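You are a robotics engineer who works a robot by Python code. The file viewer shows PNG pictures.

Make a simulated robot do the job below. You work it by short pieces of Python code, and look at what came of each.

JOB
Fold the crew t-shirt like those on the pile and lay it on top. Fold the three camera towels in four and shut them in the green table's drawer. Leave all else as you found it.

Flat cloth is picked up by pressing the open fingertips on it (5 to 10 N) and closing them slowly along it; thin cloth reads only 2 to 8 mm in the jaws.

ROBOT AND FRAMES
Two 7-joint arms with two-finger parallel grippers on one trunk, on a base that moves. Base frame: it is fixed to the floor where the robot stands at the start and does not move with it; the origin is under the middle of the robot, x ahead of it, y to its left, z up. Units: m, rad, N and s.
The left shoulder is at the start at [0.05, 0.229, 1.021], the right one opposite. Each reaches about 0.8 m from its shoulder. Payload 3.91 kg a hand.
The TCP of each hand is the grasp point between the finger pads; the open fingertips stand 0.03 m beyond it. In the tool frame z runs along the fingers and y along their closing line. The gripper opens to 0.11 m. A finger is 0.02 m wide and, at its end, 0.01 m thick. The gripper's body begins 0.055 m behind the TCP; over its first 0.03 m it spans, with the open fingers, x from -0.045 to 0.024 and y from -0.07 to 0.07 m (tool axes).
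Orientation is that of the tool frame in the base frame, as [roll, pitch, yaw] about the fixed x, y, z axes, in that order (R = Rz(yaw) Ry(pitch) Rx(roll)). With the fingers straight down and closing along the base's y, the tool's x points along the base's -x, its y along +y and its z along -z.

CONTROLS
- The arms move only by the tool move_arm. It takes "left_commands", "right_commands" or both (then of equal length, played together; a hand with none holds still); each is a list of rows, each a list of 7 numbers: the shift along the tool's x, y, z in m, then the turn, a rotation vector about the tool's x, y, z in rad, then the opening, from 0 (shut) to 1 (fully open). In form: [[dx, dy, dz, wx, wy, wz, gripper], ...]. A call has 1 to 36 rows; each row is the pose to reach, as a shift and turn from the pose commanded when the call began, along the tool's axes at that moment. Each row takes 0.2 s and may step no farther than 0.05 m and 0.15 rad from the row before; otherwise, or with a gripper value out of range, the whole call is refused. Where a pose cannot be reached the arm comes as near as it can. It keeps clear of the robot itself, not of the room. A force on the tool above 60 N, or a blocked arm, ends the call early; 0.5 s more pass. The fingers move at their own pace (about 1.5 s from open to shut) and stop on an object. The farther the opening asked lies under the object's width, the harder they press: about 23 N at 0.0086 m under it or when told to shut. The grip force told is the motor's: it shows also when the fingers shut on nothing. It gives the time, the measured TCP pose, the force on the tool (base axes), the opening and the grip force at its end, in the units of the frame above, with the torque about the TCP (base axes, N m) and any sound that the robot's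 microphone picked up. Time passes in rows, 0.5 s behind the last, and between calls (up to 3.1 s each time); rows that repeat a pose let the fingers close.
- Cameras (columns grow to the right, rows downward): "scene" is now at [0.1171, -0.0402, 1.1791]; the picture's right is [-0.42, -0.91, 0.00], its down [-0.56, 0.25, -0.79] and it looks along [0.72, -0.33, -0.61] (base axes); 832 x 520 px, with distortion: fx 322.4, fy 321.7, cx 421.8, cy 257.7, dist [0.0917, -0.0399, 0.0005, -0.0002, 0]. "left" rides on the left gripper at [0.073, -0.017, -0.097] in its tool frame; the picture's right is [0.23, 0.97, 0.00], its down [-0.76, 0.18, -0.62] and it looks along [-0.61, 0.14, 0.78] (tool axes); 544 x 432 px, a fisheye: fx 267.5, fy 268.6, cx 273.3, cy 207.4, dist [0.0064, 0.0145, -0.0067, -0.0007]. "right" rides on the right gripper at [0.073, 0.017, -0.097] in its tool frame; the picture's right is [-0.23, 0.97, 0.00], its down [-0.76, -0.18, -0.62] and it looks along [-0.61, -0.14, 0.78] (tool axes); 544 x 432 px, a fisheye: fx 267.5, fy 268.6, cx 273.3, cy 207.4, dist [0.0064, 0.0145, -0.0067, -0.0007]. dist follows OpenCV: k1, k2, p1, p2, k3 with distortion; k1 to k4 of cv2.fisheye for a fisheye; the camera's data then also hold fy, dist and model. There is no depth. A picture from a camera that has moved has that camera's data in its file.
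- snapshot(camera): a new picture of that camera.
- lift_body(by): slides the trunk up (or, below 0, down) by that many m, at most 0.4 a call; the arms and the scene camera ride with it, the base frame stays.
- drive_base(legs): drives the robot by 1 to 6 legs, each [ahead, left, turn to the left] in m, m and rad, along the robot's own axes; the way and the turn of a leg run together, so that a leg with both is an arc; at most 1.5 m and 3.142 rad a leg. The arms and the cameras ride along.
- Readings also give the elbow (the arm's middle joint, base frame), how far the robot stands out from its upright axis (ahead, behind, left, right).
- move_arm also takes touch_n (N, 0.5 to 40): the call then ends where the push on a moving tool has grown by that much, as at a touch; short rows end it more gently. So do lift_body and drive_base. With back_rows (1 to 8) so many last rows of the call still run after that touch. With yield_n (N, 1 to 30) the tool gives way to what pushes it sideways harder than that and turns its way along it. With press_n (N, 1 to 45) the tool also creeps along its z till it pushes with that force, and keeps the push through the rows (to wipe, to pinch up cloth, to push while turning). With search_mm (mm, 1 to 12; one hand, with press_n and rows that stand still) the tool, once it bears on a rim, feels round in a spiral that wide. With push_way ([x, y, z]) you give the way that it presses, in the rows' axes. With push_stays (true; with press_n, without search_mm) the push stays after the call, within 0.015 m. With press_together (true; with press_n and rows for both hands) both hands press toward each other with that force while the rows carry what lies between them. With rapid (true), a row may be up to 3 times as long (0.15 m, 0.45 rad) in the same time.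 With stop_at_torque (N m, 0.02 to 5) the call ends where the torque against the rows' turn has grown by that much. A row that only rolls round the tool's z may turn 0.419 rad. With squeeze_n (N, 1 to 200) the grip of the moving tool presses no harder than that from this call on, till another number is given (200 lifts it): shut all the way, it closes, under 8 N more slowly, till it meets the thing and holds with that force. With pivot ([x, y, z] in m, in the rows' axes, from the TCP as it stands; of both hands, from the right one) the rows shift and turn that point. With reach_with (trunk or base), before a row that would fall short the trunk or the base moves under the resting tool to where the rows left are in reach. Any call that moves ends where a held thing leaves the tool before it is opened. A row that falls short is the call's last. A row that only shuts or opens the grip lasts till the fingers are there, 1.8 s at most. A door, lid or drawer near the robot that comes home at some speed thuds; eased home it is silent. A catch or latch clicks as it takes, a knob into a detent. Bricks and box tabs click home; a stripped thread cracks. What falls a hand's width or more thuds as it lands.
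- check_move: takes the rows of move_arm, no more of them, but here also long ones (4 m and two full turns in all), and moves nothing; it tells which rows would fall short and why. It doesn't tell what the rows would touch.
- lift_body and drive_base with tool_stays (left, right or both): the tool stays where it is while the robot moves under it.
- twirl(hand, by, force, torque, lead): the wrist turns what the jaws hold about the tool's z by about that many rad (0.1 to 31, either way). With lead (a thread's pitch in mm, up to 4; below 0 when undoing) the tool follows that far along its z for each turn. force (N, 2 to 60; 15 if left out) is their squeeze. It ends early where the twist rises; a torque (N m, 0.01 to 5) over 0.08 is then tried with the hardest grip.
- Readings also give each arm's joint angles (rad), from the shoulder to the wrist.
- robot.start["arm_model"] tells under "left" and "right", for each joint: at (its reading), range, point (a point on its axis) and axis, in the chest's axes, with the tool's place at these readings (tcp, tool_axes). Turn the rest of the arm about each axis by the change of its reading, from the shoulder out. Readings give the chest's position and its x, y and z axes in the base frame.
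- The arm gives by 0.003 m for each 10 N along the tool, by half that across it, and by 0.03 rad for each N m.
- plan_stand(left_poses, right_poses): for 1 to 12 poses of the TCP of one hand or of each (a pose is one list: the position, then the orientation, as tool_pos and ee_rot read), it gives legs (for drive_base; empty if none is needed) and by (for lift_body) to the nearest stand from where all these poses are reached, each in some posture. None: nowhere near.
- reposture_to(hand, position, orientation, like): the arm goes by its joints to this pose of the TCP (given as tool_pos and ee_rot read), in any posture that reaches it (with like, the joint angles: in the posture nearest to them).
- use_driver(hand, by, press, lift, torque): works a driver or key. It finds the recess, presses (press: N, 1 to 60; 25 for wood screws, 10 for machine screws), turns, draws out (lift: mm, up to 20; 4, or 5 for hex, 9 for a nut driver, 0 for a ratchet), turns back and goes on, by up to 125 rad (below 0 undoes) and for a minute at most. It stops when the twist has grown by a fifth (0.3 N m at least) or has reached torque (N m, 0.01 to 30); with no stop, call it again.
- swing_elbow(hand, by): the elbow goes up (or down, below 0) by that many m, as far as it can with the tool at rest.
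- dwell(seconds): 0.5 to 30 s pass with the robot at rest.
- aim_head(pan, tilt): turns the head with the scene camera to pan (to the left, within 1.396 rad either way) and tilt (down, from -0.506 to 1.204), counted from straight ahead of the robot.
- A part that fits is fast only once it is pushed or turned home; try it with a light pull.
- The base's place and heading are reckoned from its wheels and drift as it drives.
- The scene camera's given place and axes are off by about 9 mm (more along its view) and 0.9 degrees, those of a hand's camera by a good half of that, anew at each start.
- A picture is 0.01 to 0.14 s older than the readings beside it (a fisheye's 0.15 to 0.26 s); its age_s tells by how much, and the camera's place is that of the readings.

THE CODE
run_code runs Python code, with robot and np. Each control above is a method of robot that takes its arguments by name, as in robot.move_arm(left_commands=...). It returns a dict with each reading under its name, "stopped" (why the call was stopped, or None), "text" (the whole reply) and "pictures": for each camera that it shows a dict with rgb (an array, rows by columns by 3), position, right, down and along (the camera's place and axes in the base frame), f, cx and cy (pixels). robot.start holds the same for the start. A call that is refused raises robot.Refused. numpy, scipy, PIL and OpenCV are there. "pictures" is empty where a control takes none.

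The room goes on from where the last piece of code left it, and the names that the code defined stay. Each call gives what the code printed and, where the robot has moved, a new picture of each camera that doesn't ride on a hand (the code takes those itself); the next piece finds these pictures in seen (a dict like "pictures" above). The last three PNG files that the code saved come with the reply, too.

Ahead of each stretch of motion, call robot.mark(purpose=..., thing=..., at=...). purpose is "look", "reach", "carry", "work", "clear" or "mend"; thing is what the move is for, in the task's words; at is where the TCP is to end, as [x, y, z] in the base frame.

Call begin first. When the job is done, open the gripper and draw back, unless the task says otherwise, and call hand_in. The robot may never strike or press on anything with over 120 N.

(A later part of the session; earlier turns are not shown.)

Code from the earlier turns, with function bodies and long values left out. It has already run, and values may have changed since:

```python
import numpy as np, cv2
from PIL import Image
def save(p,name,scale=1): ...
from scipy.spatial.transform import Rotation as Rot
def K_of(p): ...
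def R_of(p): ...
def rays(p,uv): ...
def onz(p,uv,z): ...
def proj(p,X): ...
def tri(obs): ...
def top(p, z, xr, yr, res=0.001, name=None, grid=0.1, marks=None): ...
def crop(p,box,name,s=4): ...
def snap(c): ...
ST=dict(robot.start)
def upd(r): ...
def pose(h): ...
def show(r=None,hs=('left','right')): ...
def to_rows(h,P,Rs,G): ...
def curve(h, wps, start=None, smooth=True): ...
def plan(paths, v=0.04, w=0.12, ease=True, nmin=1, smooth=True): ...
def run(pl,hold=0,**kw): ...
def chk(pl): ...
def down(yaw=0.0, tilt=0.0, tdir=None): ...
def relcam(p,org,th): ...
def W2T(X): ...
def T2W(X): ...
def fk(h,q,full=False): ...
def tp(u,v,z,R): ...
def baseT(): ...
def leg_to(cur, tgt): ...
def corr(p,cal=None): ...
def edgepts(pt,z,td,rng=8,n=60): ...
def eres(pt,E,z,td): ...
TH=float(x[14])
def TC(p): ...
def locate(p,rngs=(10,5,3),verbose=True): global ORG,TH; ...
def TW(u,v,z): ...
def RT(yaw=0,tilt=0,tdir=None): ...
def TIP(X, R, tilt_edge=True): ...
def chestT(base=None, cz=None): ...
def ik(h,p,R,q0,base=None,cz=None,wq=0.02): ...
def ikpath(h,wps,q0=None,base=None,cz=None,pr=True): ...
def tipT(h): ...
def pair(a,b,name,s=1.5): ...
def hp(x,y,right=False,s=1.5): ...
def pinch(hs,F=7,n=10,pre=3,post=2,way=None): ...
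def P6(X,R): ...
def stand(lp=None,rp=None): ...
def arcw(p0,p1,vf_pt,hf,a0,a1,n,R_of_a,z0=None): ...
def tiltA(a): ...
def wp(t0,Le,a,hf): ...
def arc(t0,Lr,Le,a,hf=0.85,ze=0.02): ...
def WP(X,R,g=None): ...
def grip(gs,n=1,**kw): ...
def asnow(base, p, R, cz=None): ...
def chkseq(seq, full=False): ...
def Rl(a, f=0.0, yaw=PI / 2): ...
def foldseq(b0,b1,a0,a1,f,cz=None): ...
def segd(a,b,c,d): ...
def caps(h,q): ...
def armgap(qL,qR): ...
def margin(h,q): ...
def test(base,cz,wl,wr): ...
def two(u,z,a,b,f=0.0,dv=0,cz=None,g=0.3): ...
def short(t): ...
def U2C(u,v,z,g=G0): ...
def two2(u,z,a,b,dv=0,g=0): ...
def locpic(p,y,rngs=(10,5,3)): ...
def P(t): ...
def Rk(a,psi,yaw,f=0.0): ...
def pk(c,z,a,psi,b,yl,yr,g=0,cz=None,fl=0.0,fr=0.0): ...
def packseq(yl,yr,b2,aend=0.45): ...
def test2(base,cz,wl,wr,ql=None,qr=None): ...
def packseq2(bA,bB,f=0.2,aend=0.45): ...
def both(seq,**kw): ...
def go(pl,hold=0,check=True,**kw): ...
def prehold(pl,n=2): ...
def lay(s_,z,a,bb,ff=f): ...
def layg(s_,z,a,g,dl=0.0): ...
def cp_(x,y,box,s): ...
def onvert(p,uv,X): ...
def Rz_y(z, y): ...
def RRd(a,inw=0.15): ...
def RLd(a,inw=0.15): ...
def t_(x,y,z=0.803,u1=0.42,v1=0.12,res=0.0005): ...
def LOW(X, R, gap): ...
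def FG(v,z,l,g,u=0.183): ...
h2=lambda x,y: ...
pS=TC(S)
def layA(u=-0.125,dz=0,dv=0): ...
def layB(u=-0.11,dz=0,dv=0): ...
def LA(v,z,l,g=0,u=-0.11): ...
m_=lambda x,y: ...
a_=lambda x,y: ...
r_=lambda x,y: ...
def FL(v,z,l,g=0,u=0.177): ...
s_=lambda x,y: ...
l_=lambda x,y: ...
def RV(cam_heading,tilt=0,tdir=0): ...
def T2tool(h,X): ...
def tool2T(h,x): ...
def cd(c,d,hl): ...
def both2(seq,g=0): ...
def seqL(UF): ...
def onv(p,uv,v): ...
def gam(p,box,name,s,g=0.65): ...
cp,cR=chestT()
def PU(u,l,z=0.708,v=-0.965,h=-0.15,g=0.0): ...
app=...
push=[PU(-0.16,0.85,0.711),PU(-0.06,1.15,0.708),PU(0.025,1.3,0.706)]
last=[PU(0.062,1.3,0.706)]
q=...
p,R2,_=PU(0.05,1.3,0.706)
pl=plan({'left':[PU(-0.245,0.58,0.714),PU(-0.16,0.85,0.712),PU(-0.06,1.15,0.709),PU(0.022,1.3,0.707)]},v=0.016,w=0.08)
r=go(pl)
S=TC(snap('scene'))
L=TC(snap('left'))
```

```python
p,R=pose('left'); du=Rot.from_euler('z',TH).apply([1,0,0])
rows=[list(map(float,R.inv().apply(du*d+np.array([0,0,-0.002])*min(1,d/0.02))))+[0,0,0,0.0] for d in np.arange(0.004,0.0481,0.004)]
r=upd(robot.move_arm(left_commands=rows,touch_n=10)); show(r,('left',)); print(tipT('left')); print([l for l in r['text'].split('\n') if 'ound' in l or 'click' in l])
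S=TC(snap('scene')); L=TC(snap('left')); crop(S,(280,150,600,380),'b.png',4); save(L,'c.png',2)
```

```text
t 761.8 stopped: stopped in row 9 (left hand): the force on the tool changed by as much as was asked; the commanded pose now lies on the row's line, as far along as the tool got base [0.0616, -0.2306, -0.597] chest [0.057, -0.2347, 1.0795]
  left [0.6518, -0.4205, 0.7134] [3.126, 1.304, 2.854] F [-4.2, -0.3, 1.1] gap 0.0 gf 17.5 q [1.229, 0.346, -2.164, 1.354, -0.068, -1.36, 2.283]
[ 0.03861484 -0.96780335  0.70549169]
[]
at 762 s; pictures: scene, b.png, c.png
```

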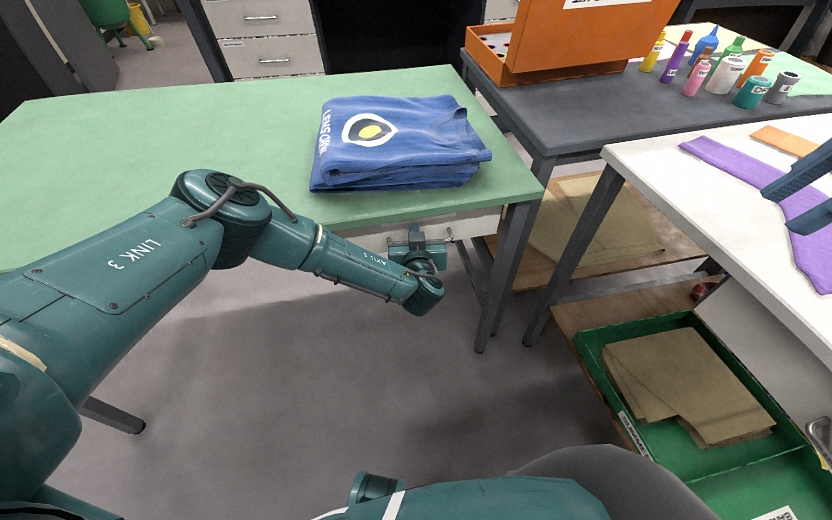

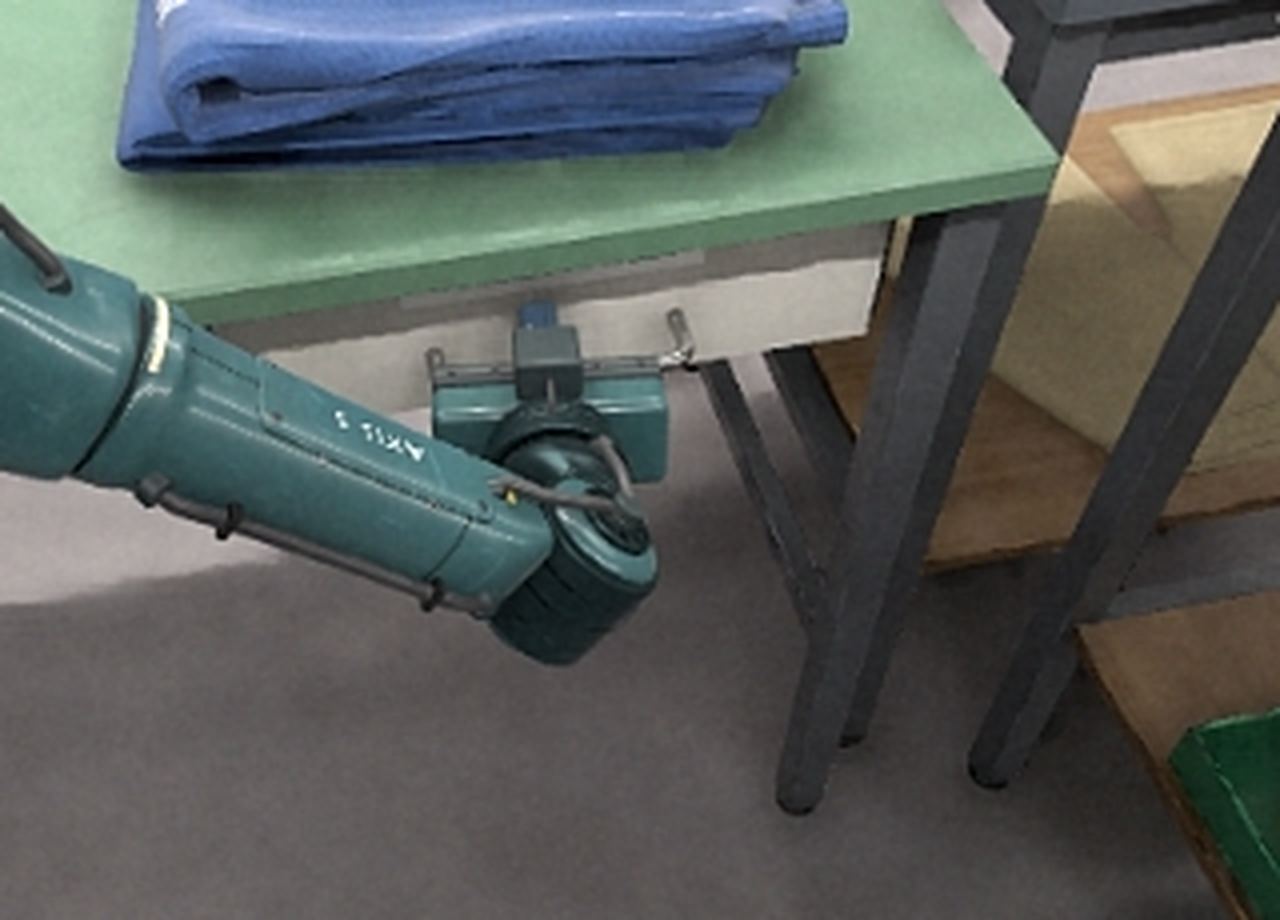

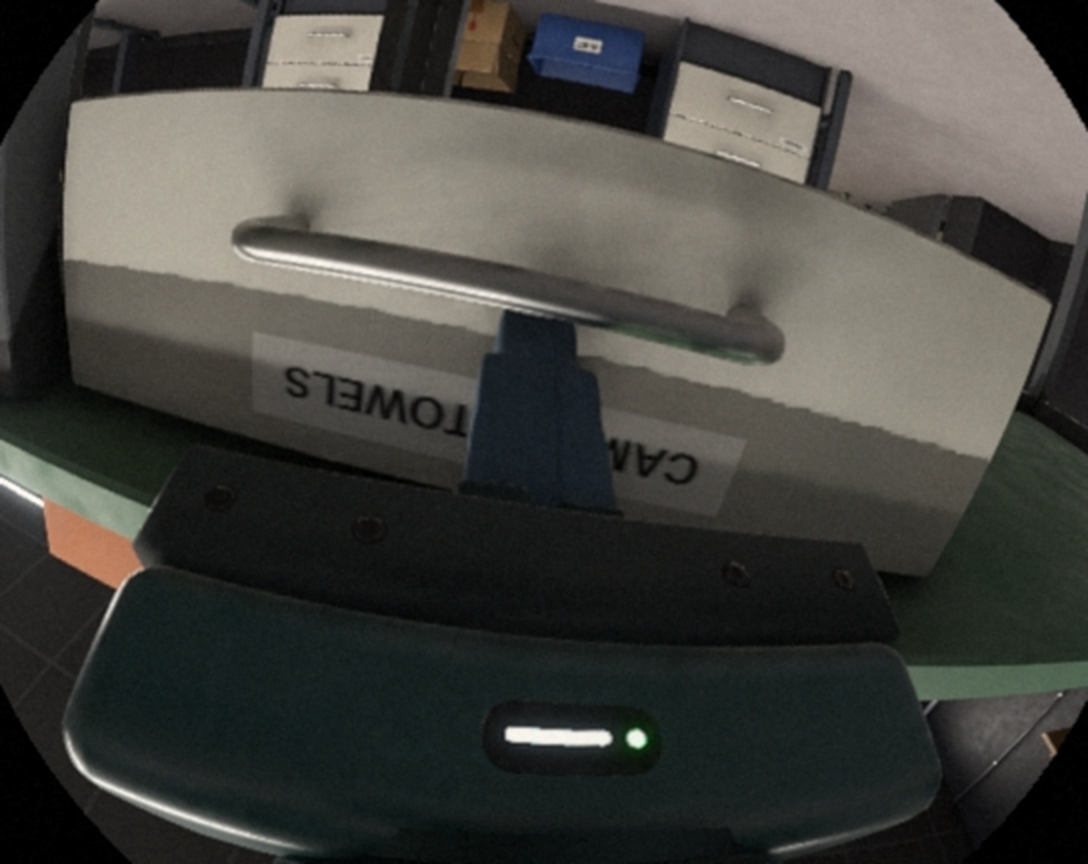

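```python
cands={k:v for k,v in globals().items() if isinstance(v,dict) and 'rgb' in v and not k.startswith('_')}
for k,v in cands.items(): print(k,v['rgb'].shape,np.round(v['position'],2),np.round(v['along'],2))
print(list(robot.start['pictures'].keys()))
```

```text
S0 (520, 832, 3) [0.53 0.29 1.4 ] [ 0.65 -0.08 -0.75]
L0 (432, 544, 3) [0.17 0.13 0.85] [ 0.61 -0.71 -0.34]
R0 (432, 544, 3) [ 0.68 -0.07  0.99] [0.34 0.86 0.37]
S1 (520, 832, 3) [ 0.16 -0.3   1.23] [ 0.62 -0.23 -0.75]
T1 (520, 832, 3) [-0.54 -0.63  1.41] [ 0.76 -0.19 -0.62]
S2 (520, 832, 3) [ 0.16 -0.23  1.25] [ 0.61 -0.26 -0.75]
L2 (432, 544, 3) [0.29 0.34 1.27] [ 0.61  0.14 -0.78]
T2 (520, 832, 3) [-0.58 -0.56  1.38] [ 0.39  0.23 -0.89]
TL2 (432, 544, 3) [-0.45 -0.21  1.27] [ 0.57  0.24 -0.78]
TL0 (432, 544, 3) [-0.28 -0.63  1.1 ] [ 0.57  0.25 -0.78]
T0 (520, 832, 3) [-0.54 -0.64  1.17] [ 0.76 -0.18 -0.62]
S3 (520, 832, 3) [1.26 0.72 1.4 ] [-0.11 -0.65 -0.75]
T3 (520, 832, 3) [0.45 0.32 1.39] [ 0.04 -0.65 -0.76]
L (432, 544, 3) [-0.1  -0.96  0.67] [ 0.93 -0.    0.38]
TL (432, 544, 3) [ 0.13 -1.02  1.33] [ 0.52 -0.65 -0.55]
TR (432, 544, 3) [0.17 0.15 0.98] [ 0.14  0.16 -0.98]
S (520, 832, 3) [-0.48 -0.88  1.21] [ 0.64 -0.14 -0.76]
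S5 (520, 832, 3) [0.16 0.19 1.39] [-0.27 -0.6  -0.76]
S6 (520, 832, 3) [-0.36 -0.21  1.39] [ 0.65 -0.09 -0.76]
R_ (432, 544, 3) [ 0.09 -0.38  0.87] [ 0.7   0.69 -0.2 ]
S7 (520, 832, 3) [-0.15 -0.95  1.39] [ 0.53 -0.38 -0.76]
S8 (520, 832, 3) [-0.15 -0.95  1.39] [ 0.53 -0.38 -0.76]
L8 (432, 544, 3) [ 0.43 -0.9   1.14] [-0.21 -0.14 -0.97]
TS (520, 832, 3) [-0.15 -0.95  1.39] [ 0.53 -0.38 -0.76]
Rr (432, 544, 3) [ 0.07 -0.71  1.08] [ 0.21  0.83 -0.52]
L1 (432, 544, 3) [0.18 0.1  0.83] [ 0.61 -0.71 -0.34]
pS (520, 832, 3) [-0.47 -0.84  1.24] [ 0.64 -0.15 -0.76]
Sd (520, 832, 3) [ 0.16 -0.23  1.3 ] [ 0.61 -0.26 -0.75]
Sm (520, 832, 3) [0.26 0.1  1.31] [ 0.64 -0.27 -0.72]
R1 (432, 544, 3) [0.82 0.13 0.98] [-0.09  0.9   0.42]
SW0 (520, 832, 3) [-0.47 -0.9   1.21] [ 0.64 -0.13 -0.76]
RW1 (432, 544, 3) [ 0.43 -0.98  1.05] [ 0.07  0.13 -0.99]
RW2 (432, 544, 3) [ 0.43 -1.03  0.95] [ 0.13  0.07 -0.99]
RW3 (432, 544, 3) [ 0.43 -1.03  0.95] [ 0.13  0.07 -0.99]
S_ (520, 832, 3) [-0.14 -0.26  1.23] [ 0.75  0.1  -0.65]
['scene', 'right', 'left']
at 762 s; pictures: none, as the robot has not moved
```

```python
ims=[]
for nm in ('pS','T0','T1','S'):
    p=globals()[nm]
    im=top(p,0.684,(-0.06,0.14),(-1.28,-0.76),0.0005,None,0.05)
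    cv2.putText(im,nm,(5,390),cv2.FONT_HERSHEY_SIMPLEX,0.8,(255,0,0),2); ims.append(im)
Image.fromarray(np.vstack(ims)).save('a.png'); save(pS,'b.png',1)
```

```text
at 762 s; pictures: a.png, b.png
```

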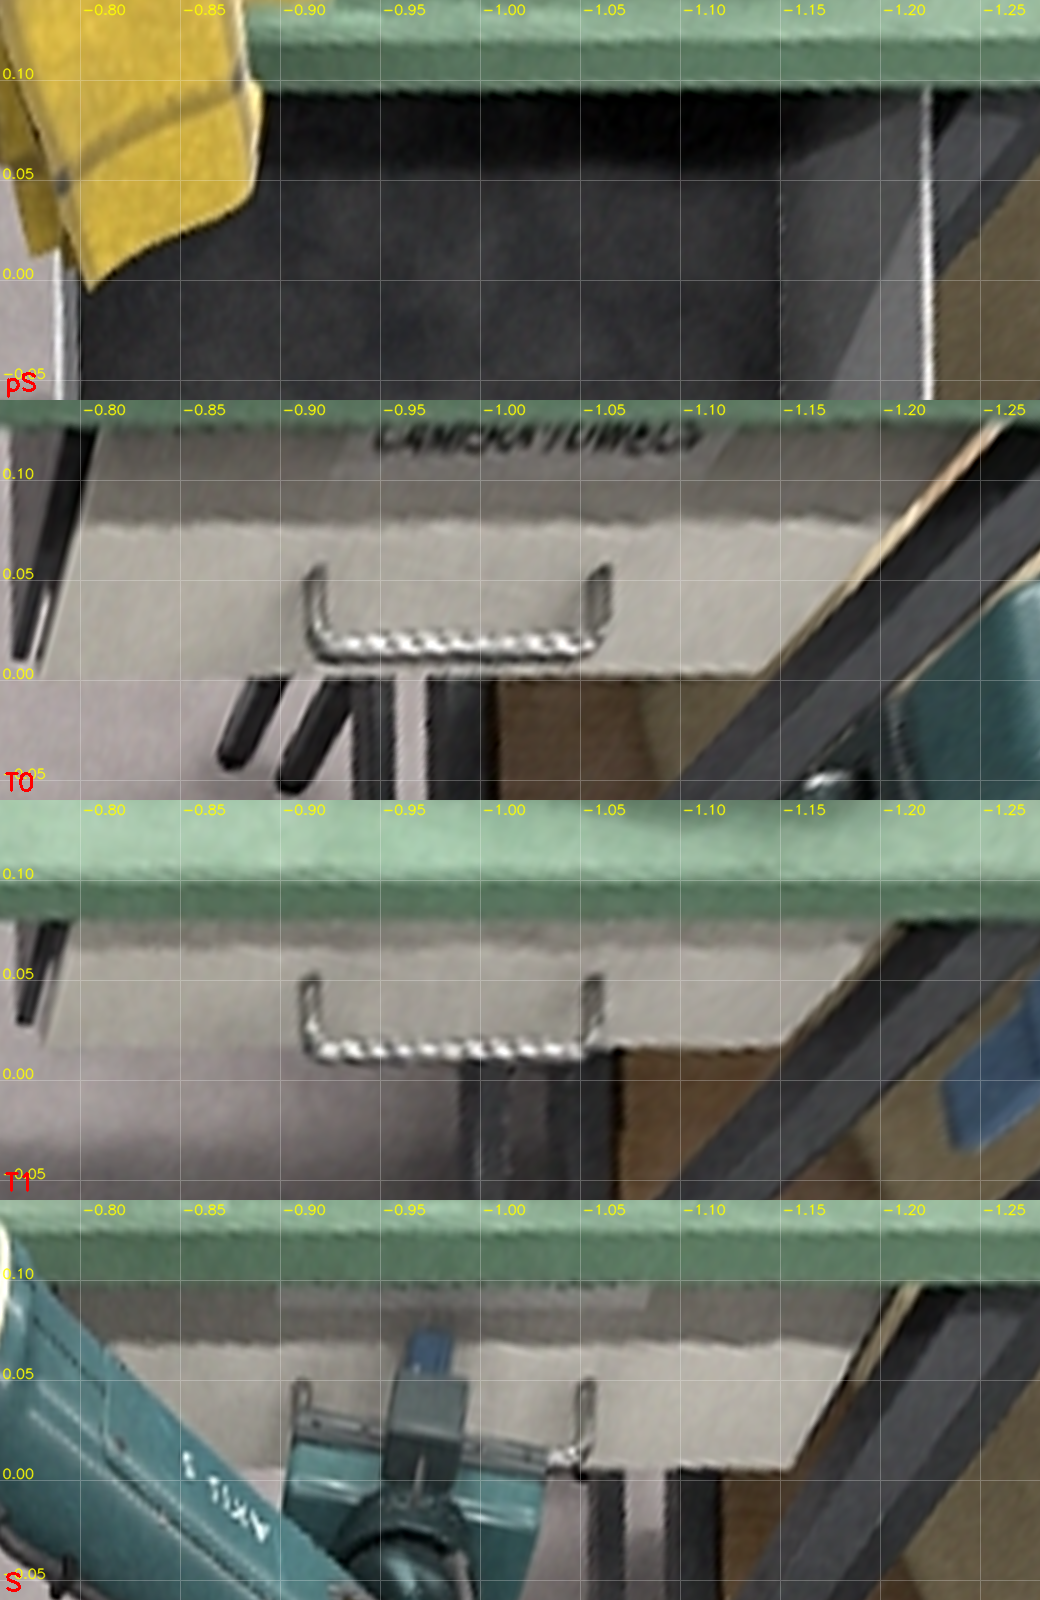

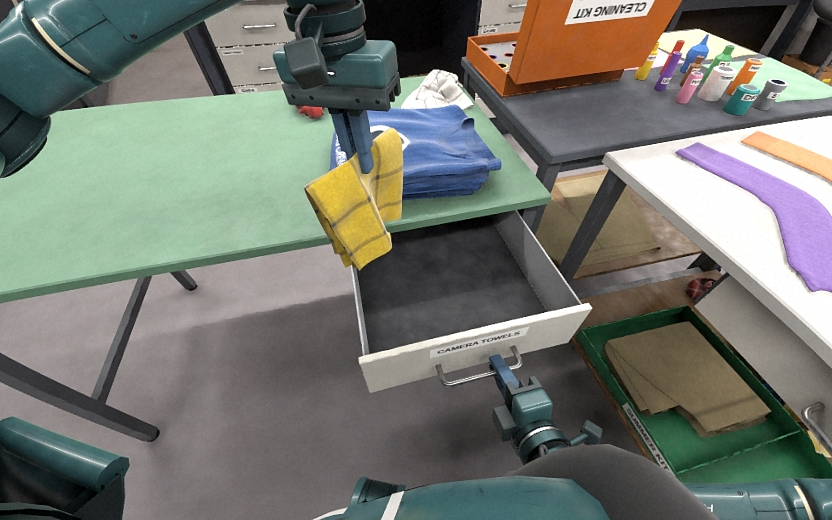

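```python
def vert(p,u,vr=(-1.22,-0.76),zr=(0.61,0.78),res=0.0004):
    zs=np.arange(zr[1],zr[0],-res); vs=np.arange(vr[1],vr[0],-res)
    ZZ,VV=np.meshgrid(zs,vs,indexing='ij')
    uv=proj(p,np.c_[np.full(ZZ.size,u),VV.ravel(),ZZ.ravel()]).astype(np.float32)
    return cv2.remap(np.ascontiguousarray(p['rgb']),uv[:,0].reshape(ZZ.shape),uv[:,1].reshape(ZZ.shape),cv2.INTER_CUBIC),zs,vs
from scipy.ndimage import gaussian_filter1d
ims=[]
for nm in ('T0','T1','S'):
    im,zs,vs=vert(globals()[nm],0.05)
    sel=(vs<-1.08)&(vs>-1.14); pr_=im[:,sel].astype(float).mean(axis=(1,2)); g_=gaussian_filter1d(pr_,2,order=1)
    m=(zs>0.69)&(zs<0.735); zsh=zs[m][np.argmax(g_[m])]
    m=(zs>0.62)&(zs<0.66); zb=zs[m][np.argmin(g_[m])]
    print(nm,'shadow z %.4f bottom z %.4f  diff %.4f'%(zsh,zb,zsh-zb))
    im=im.copy(); cv2.putText(im,nm,(5,30),cv2.FONT_HERSHEY_SIMPLEX,0.8,(255,0,0),2); ims.append(im)
Image.fromarray(np.vstack(ims)).save('a.png')
```

```text
T0 shadow z 0.7076 bottom z 0.6420  diff 0.0656
T1 shadow z 0.7036 bottom z 0.6404  diff 0.0632
S shadow z 0.7016 bottom z 0.6360  diff 0.0656
at 762 s; pictures: a.png
```

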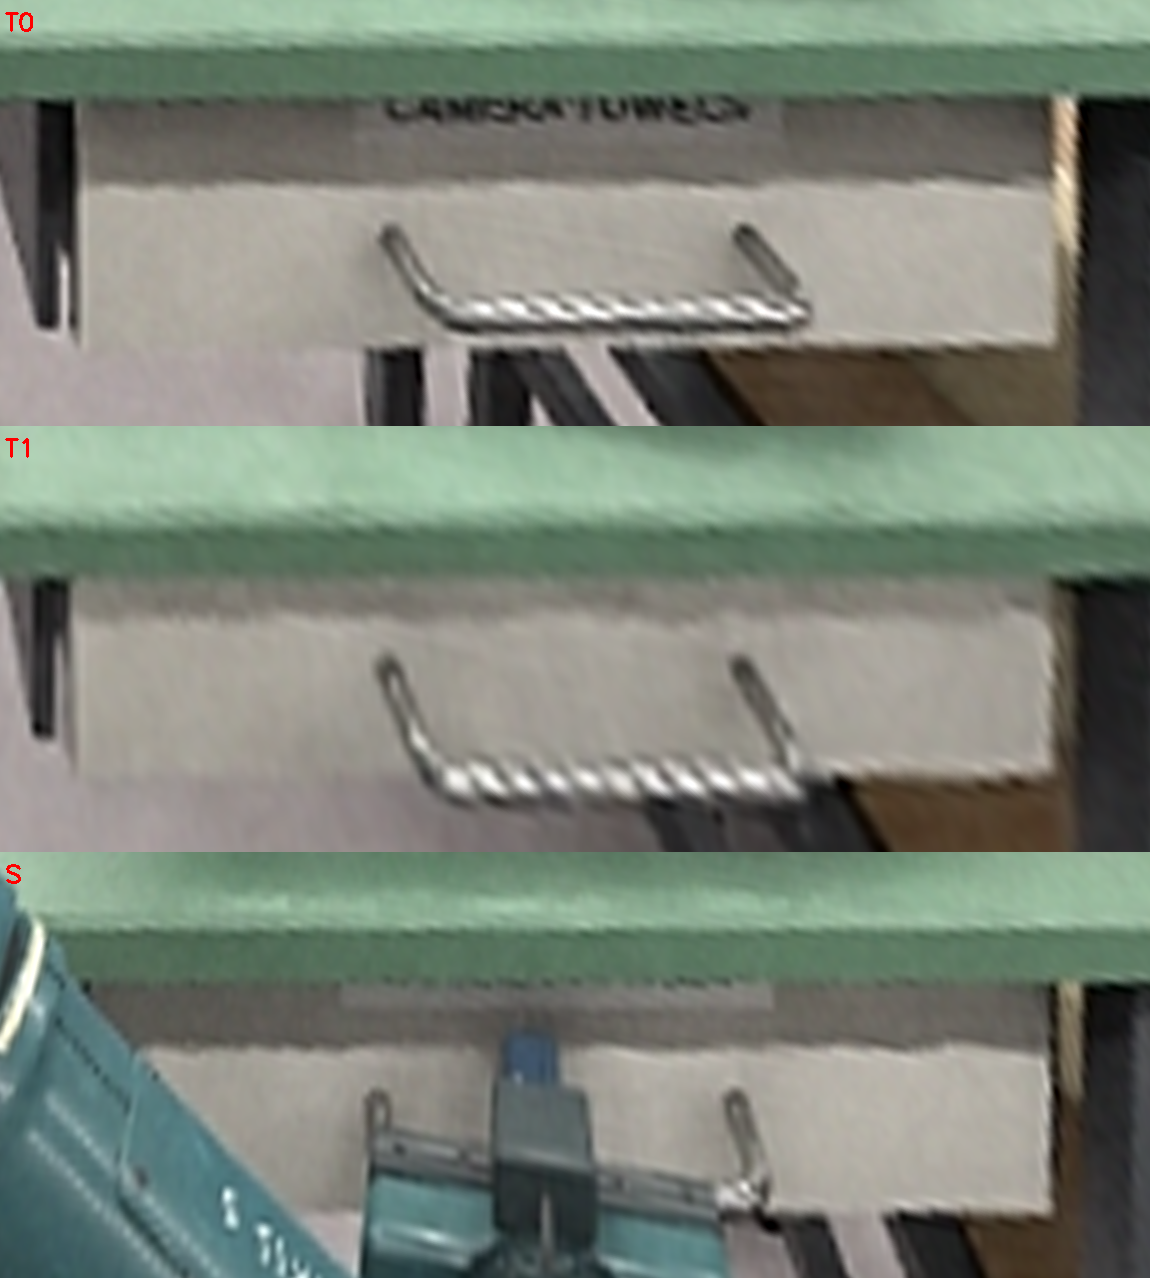

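```python
Rend=RT(-0.3,0.8,-0.3)
robot.mark(purpose='clear',thing="green table's drawer",at=list(map(float,TIP([-0.20,-0.80,0.88],Rend))))
pl=plan({'left':[WP([-0.03,-0.957,0.722],RT(-0.15,1.27,-0.15),0.1),WP([-0.13,-0.90,0.775],RT(-0.22,1.05,-0.22),0.4),WP([-0.20,-0.76,0.88],Rend,0.7)]},v=0.035,w=0.11)
r=go(pl); show(r)
S=TC(snap('scene')); save(S,'s.png',2); crop(S,(290,70,560,290),'a.png',5)
im,zs,vs=vert(S,0.05); sel=(vs<-1.08)&(vs>-1.14); g_=gaussian_filter1d(im[:,sel].astype(float).mean(axis=(1,2)),2,order=1)
m=(zs>0.69)&(zs<0.735); m2=(zs>0.62)&(zs<0.66); print('shadow above bottom edge',zs[m][np.argmax(g_[m])]-zs[m2][np.argmin(g_[m2])])
top(S,0.86,(-0.02,0.42),(-1.24,-0.68),0.0006,'t.png',0.05)
```

```text
Traceback (most recent call last):
  File "code260", line 4, in <module>
    r=go(pl); show(r)
  File "code61", line 6, in go
    if not t.startswith('every'): raise RuntimeError(t)
                                  ^^^^^^^^^^^^^^^^^^^^^
RuntimeError: left hand would fall short: row 9, 10, 11, 12, 13 (row 9: joint 4 at its end (1 is at the shoulder); short by 0.004 m and 0.0 rad; the last pose is in reach with the trunk moved by 0.2 m; with reach_with the robot looks for a place from which the rows are in reach)
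at 762 s; pictures: scene
```

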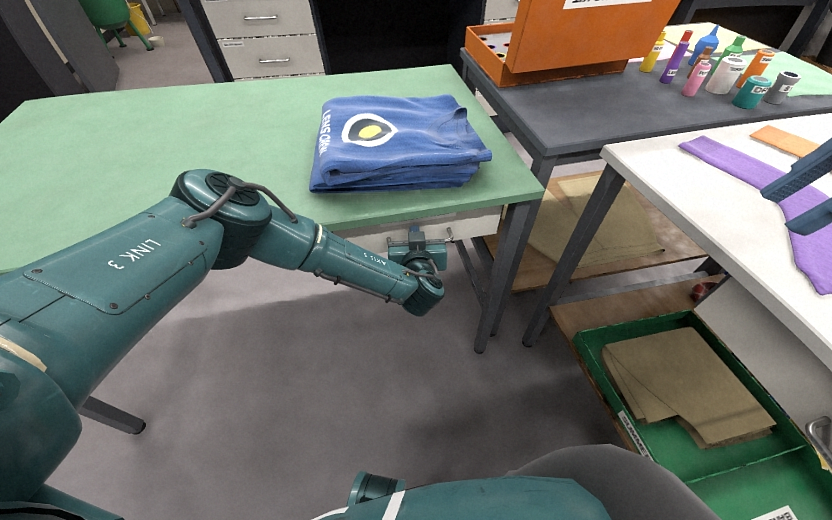

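```python
Rend=RT(-0.25,0.6,-0.25)
robot.mark(purpose='clear',thing="green table's drawer",at=list(map(float,TIP([-0.19,-0.90,0.80],Rend))))
pl=plan({'left':[WP([-0.03,-0.957,0.722],RT(-0.15,1.25,-0.15),0.1),WP([-0.125,-0.935,0.755],RT(-0.2,0.95,-0.2),0.4),WP([-0.19,-0.90,0.80],Rend,0.7)]},v=0.035,w=0.11)
r=go(pl); show(r)
S=TC(snap('scene')); save(S,'s.png',2); L=TC(snap('left')); save(L,'a.png',2)
top(S,0.86,(-0.02,0.42),(-1.24,-0.68),0.0006,'t.png',0.05)
```

```text
t 764.9 stopped: None base [0.0614, -0.2305, -0.597] chest [0.0572, -0.2346, 1.0798]
  left [0.4476, -0.3263, 0.8244] [-3.136, 0.594, 2.775] F [0.1, -0.4, -0.4] gap 0.0765 gf 0.1 q [1.473, 0.691, -1.887, 2.375, 0.693, -1.606, 2.005]
  right [0.2924, -0.6819, 1.0184] [-3.049, 0.336, -1.92] F [-0.1, -0.2, -0.2] gap 0.0312 gf 0.0 q [2.222, 0.998, -2.046, 1.77, 2.182, -1.367, -1.133]
at 765 s; pictures: scene, s.png, a.png, t.png
```

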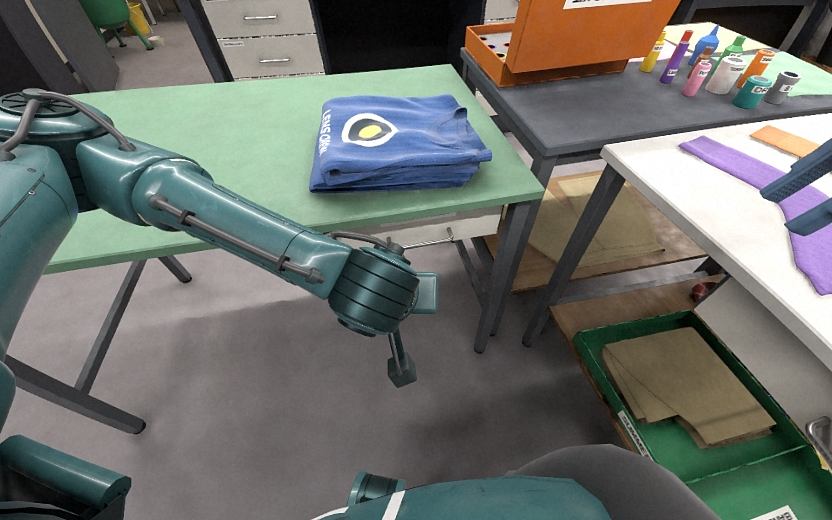

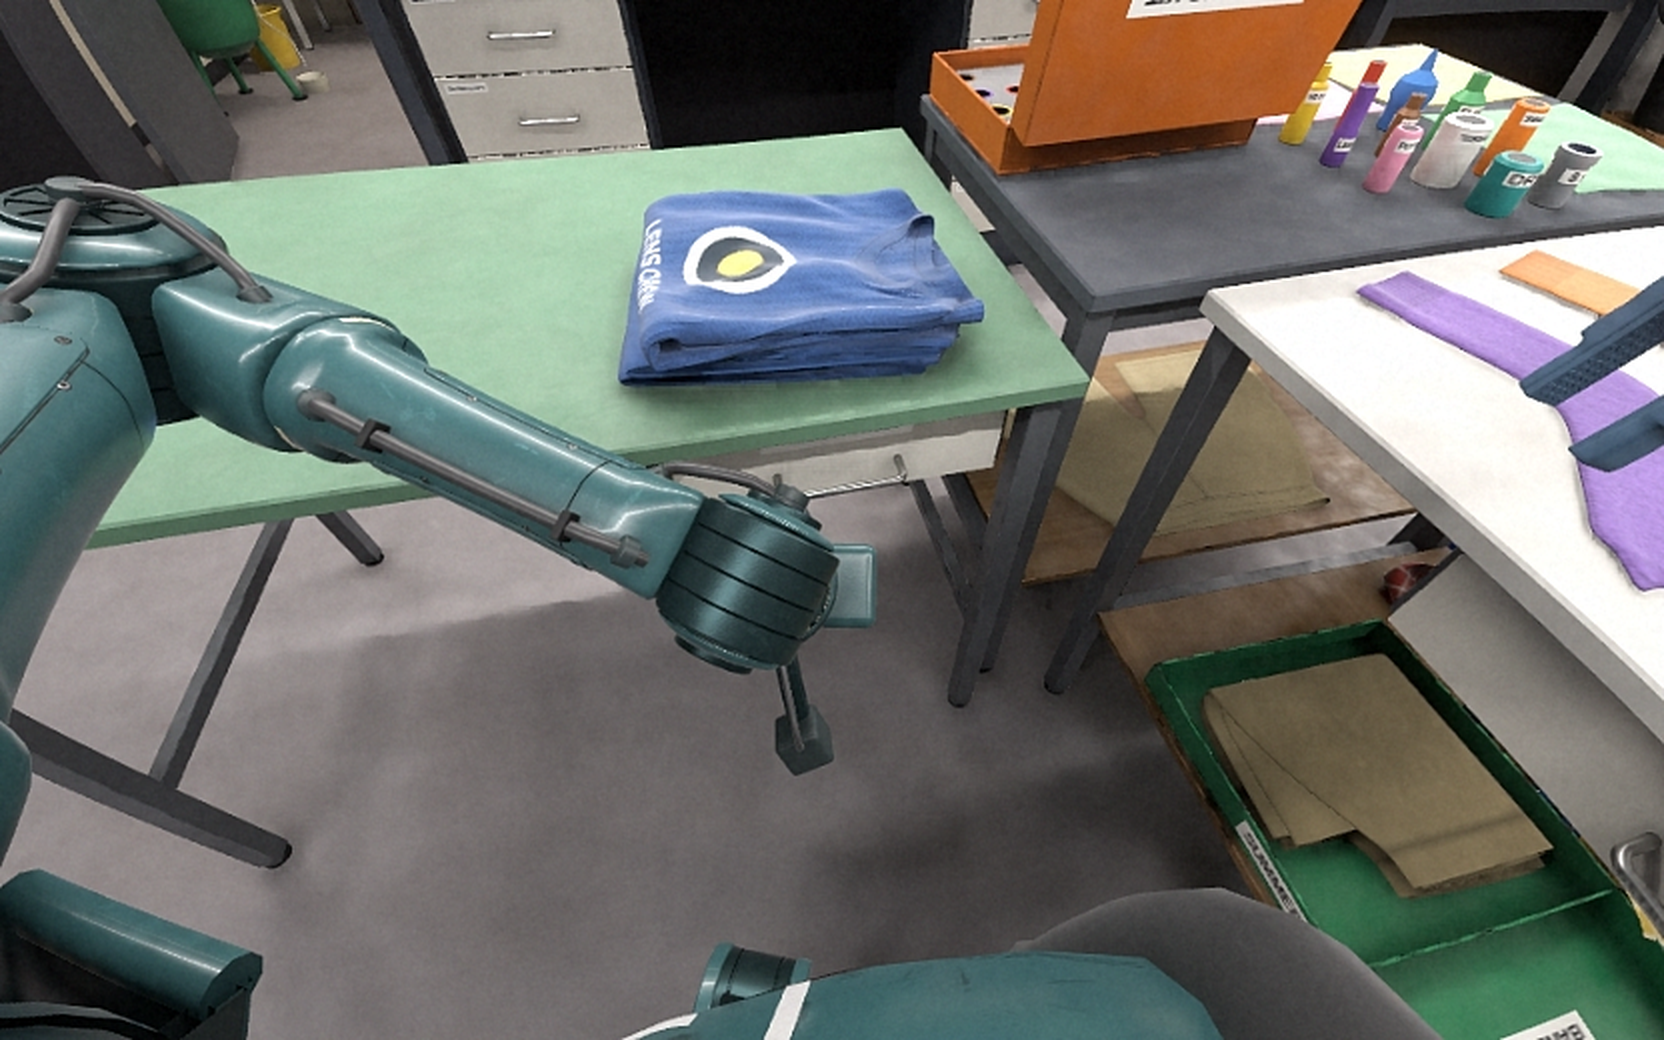

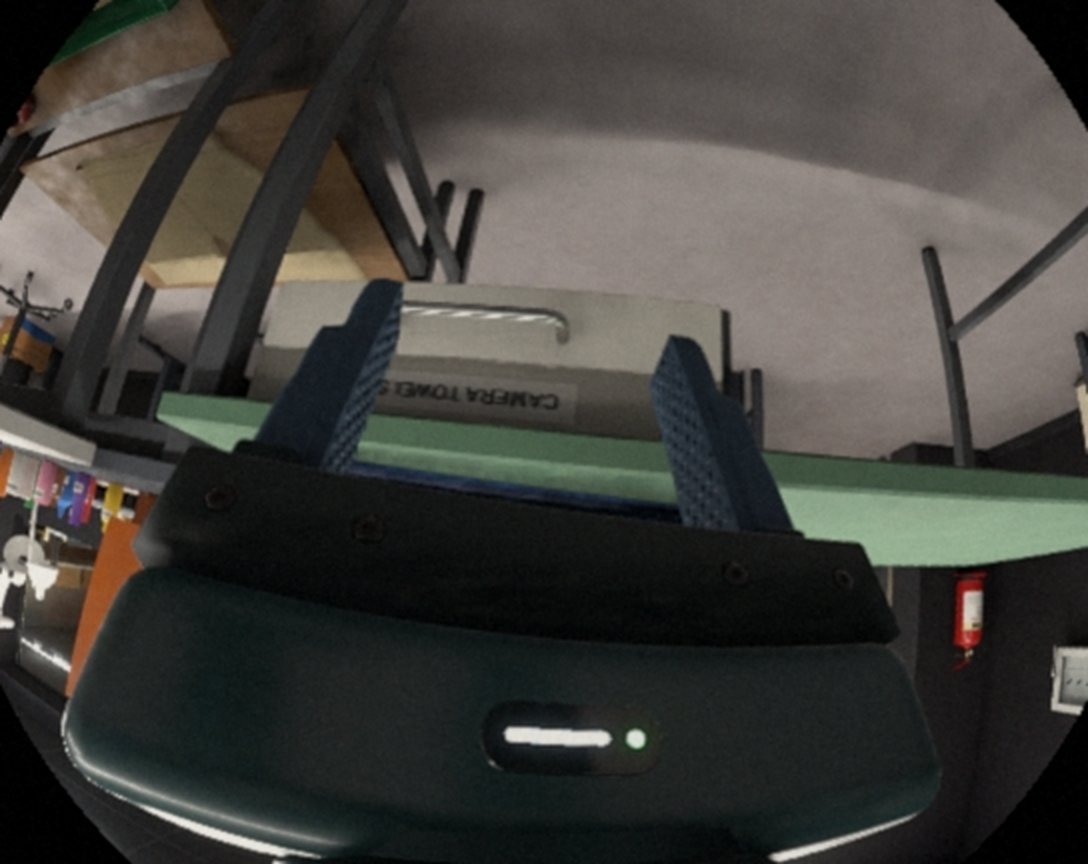

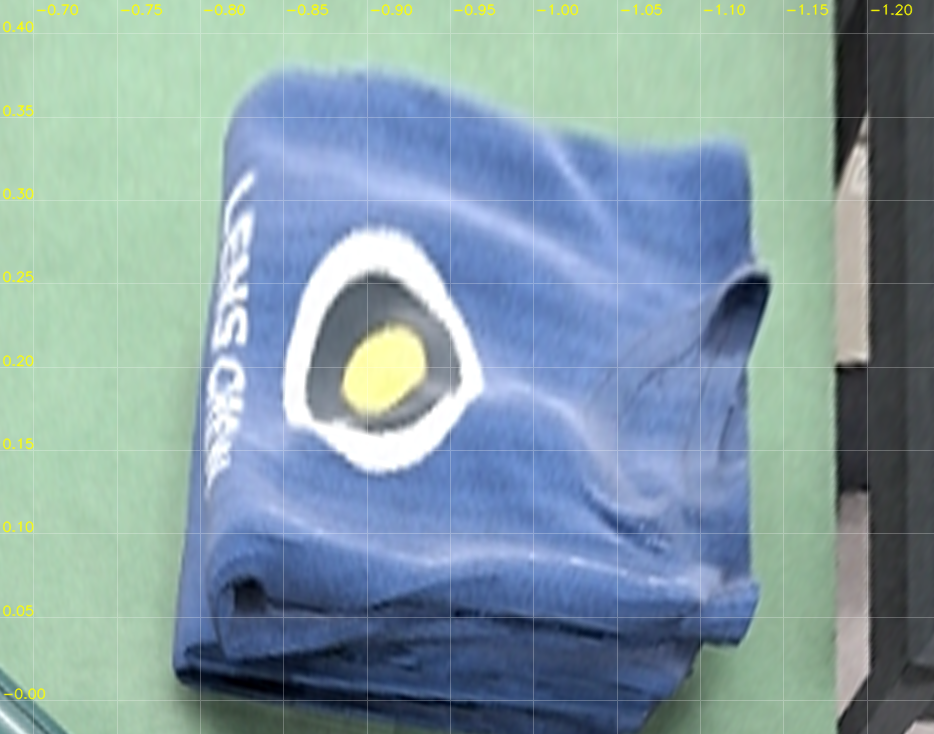

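Request:
hand_in()

```text
Handed in.
```

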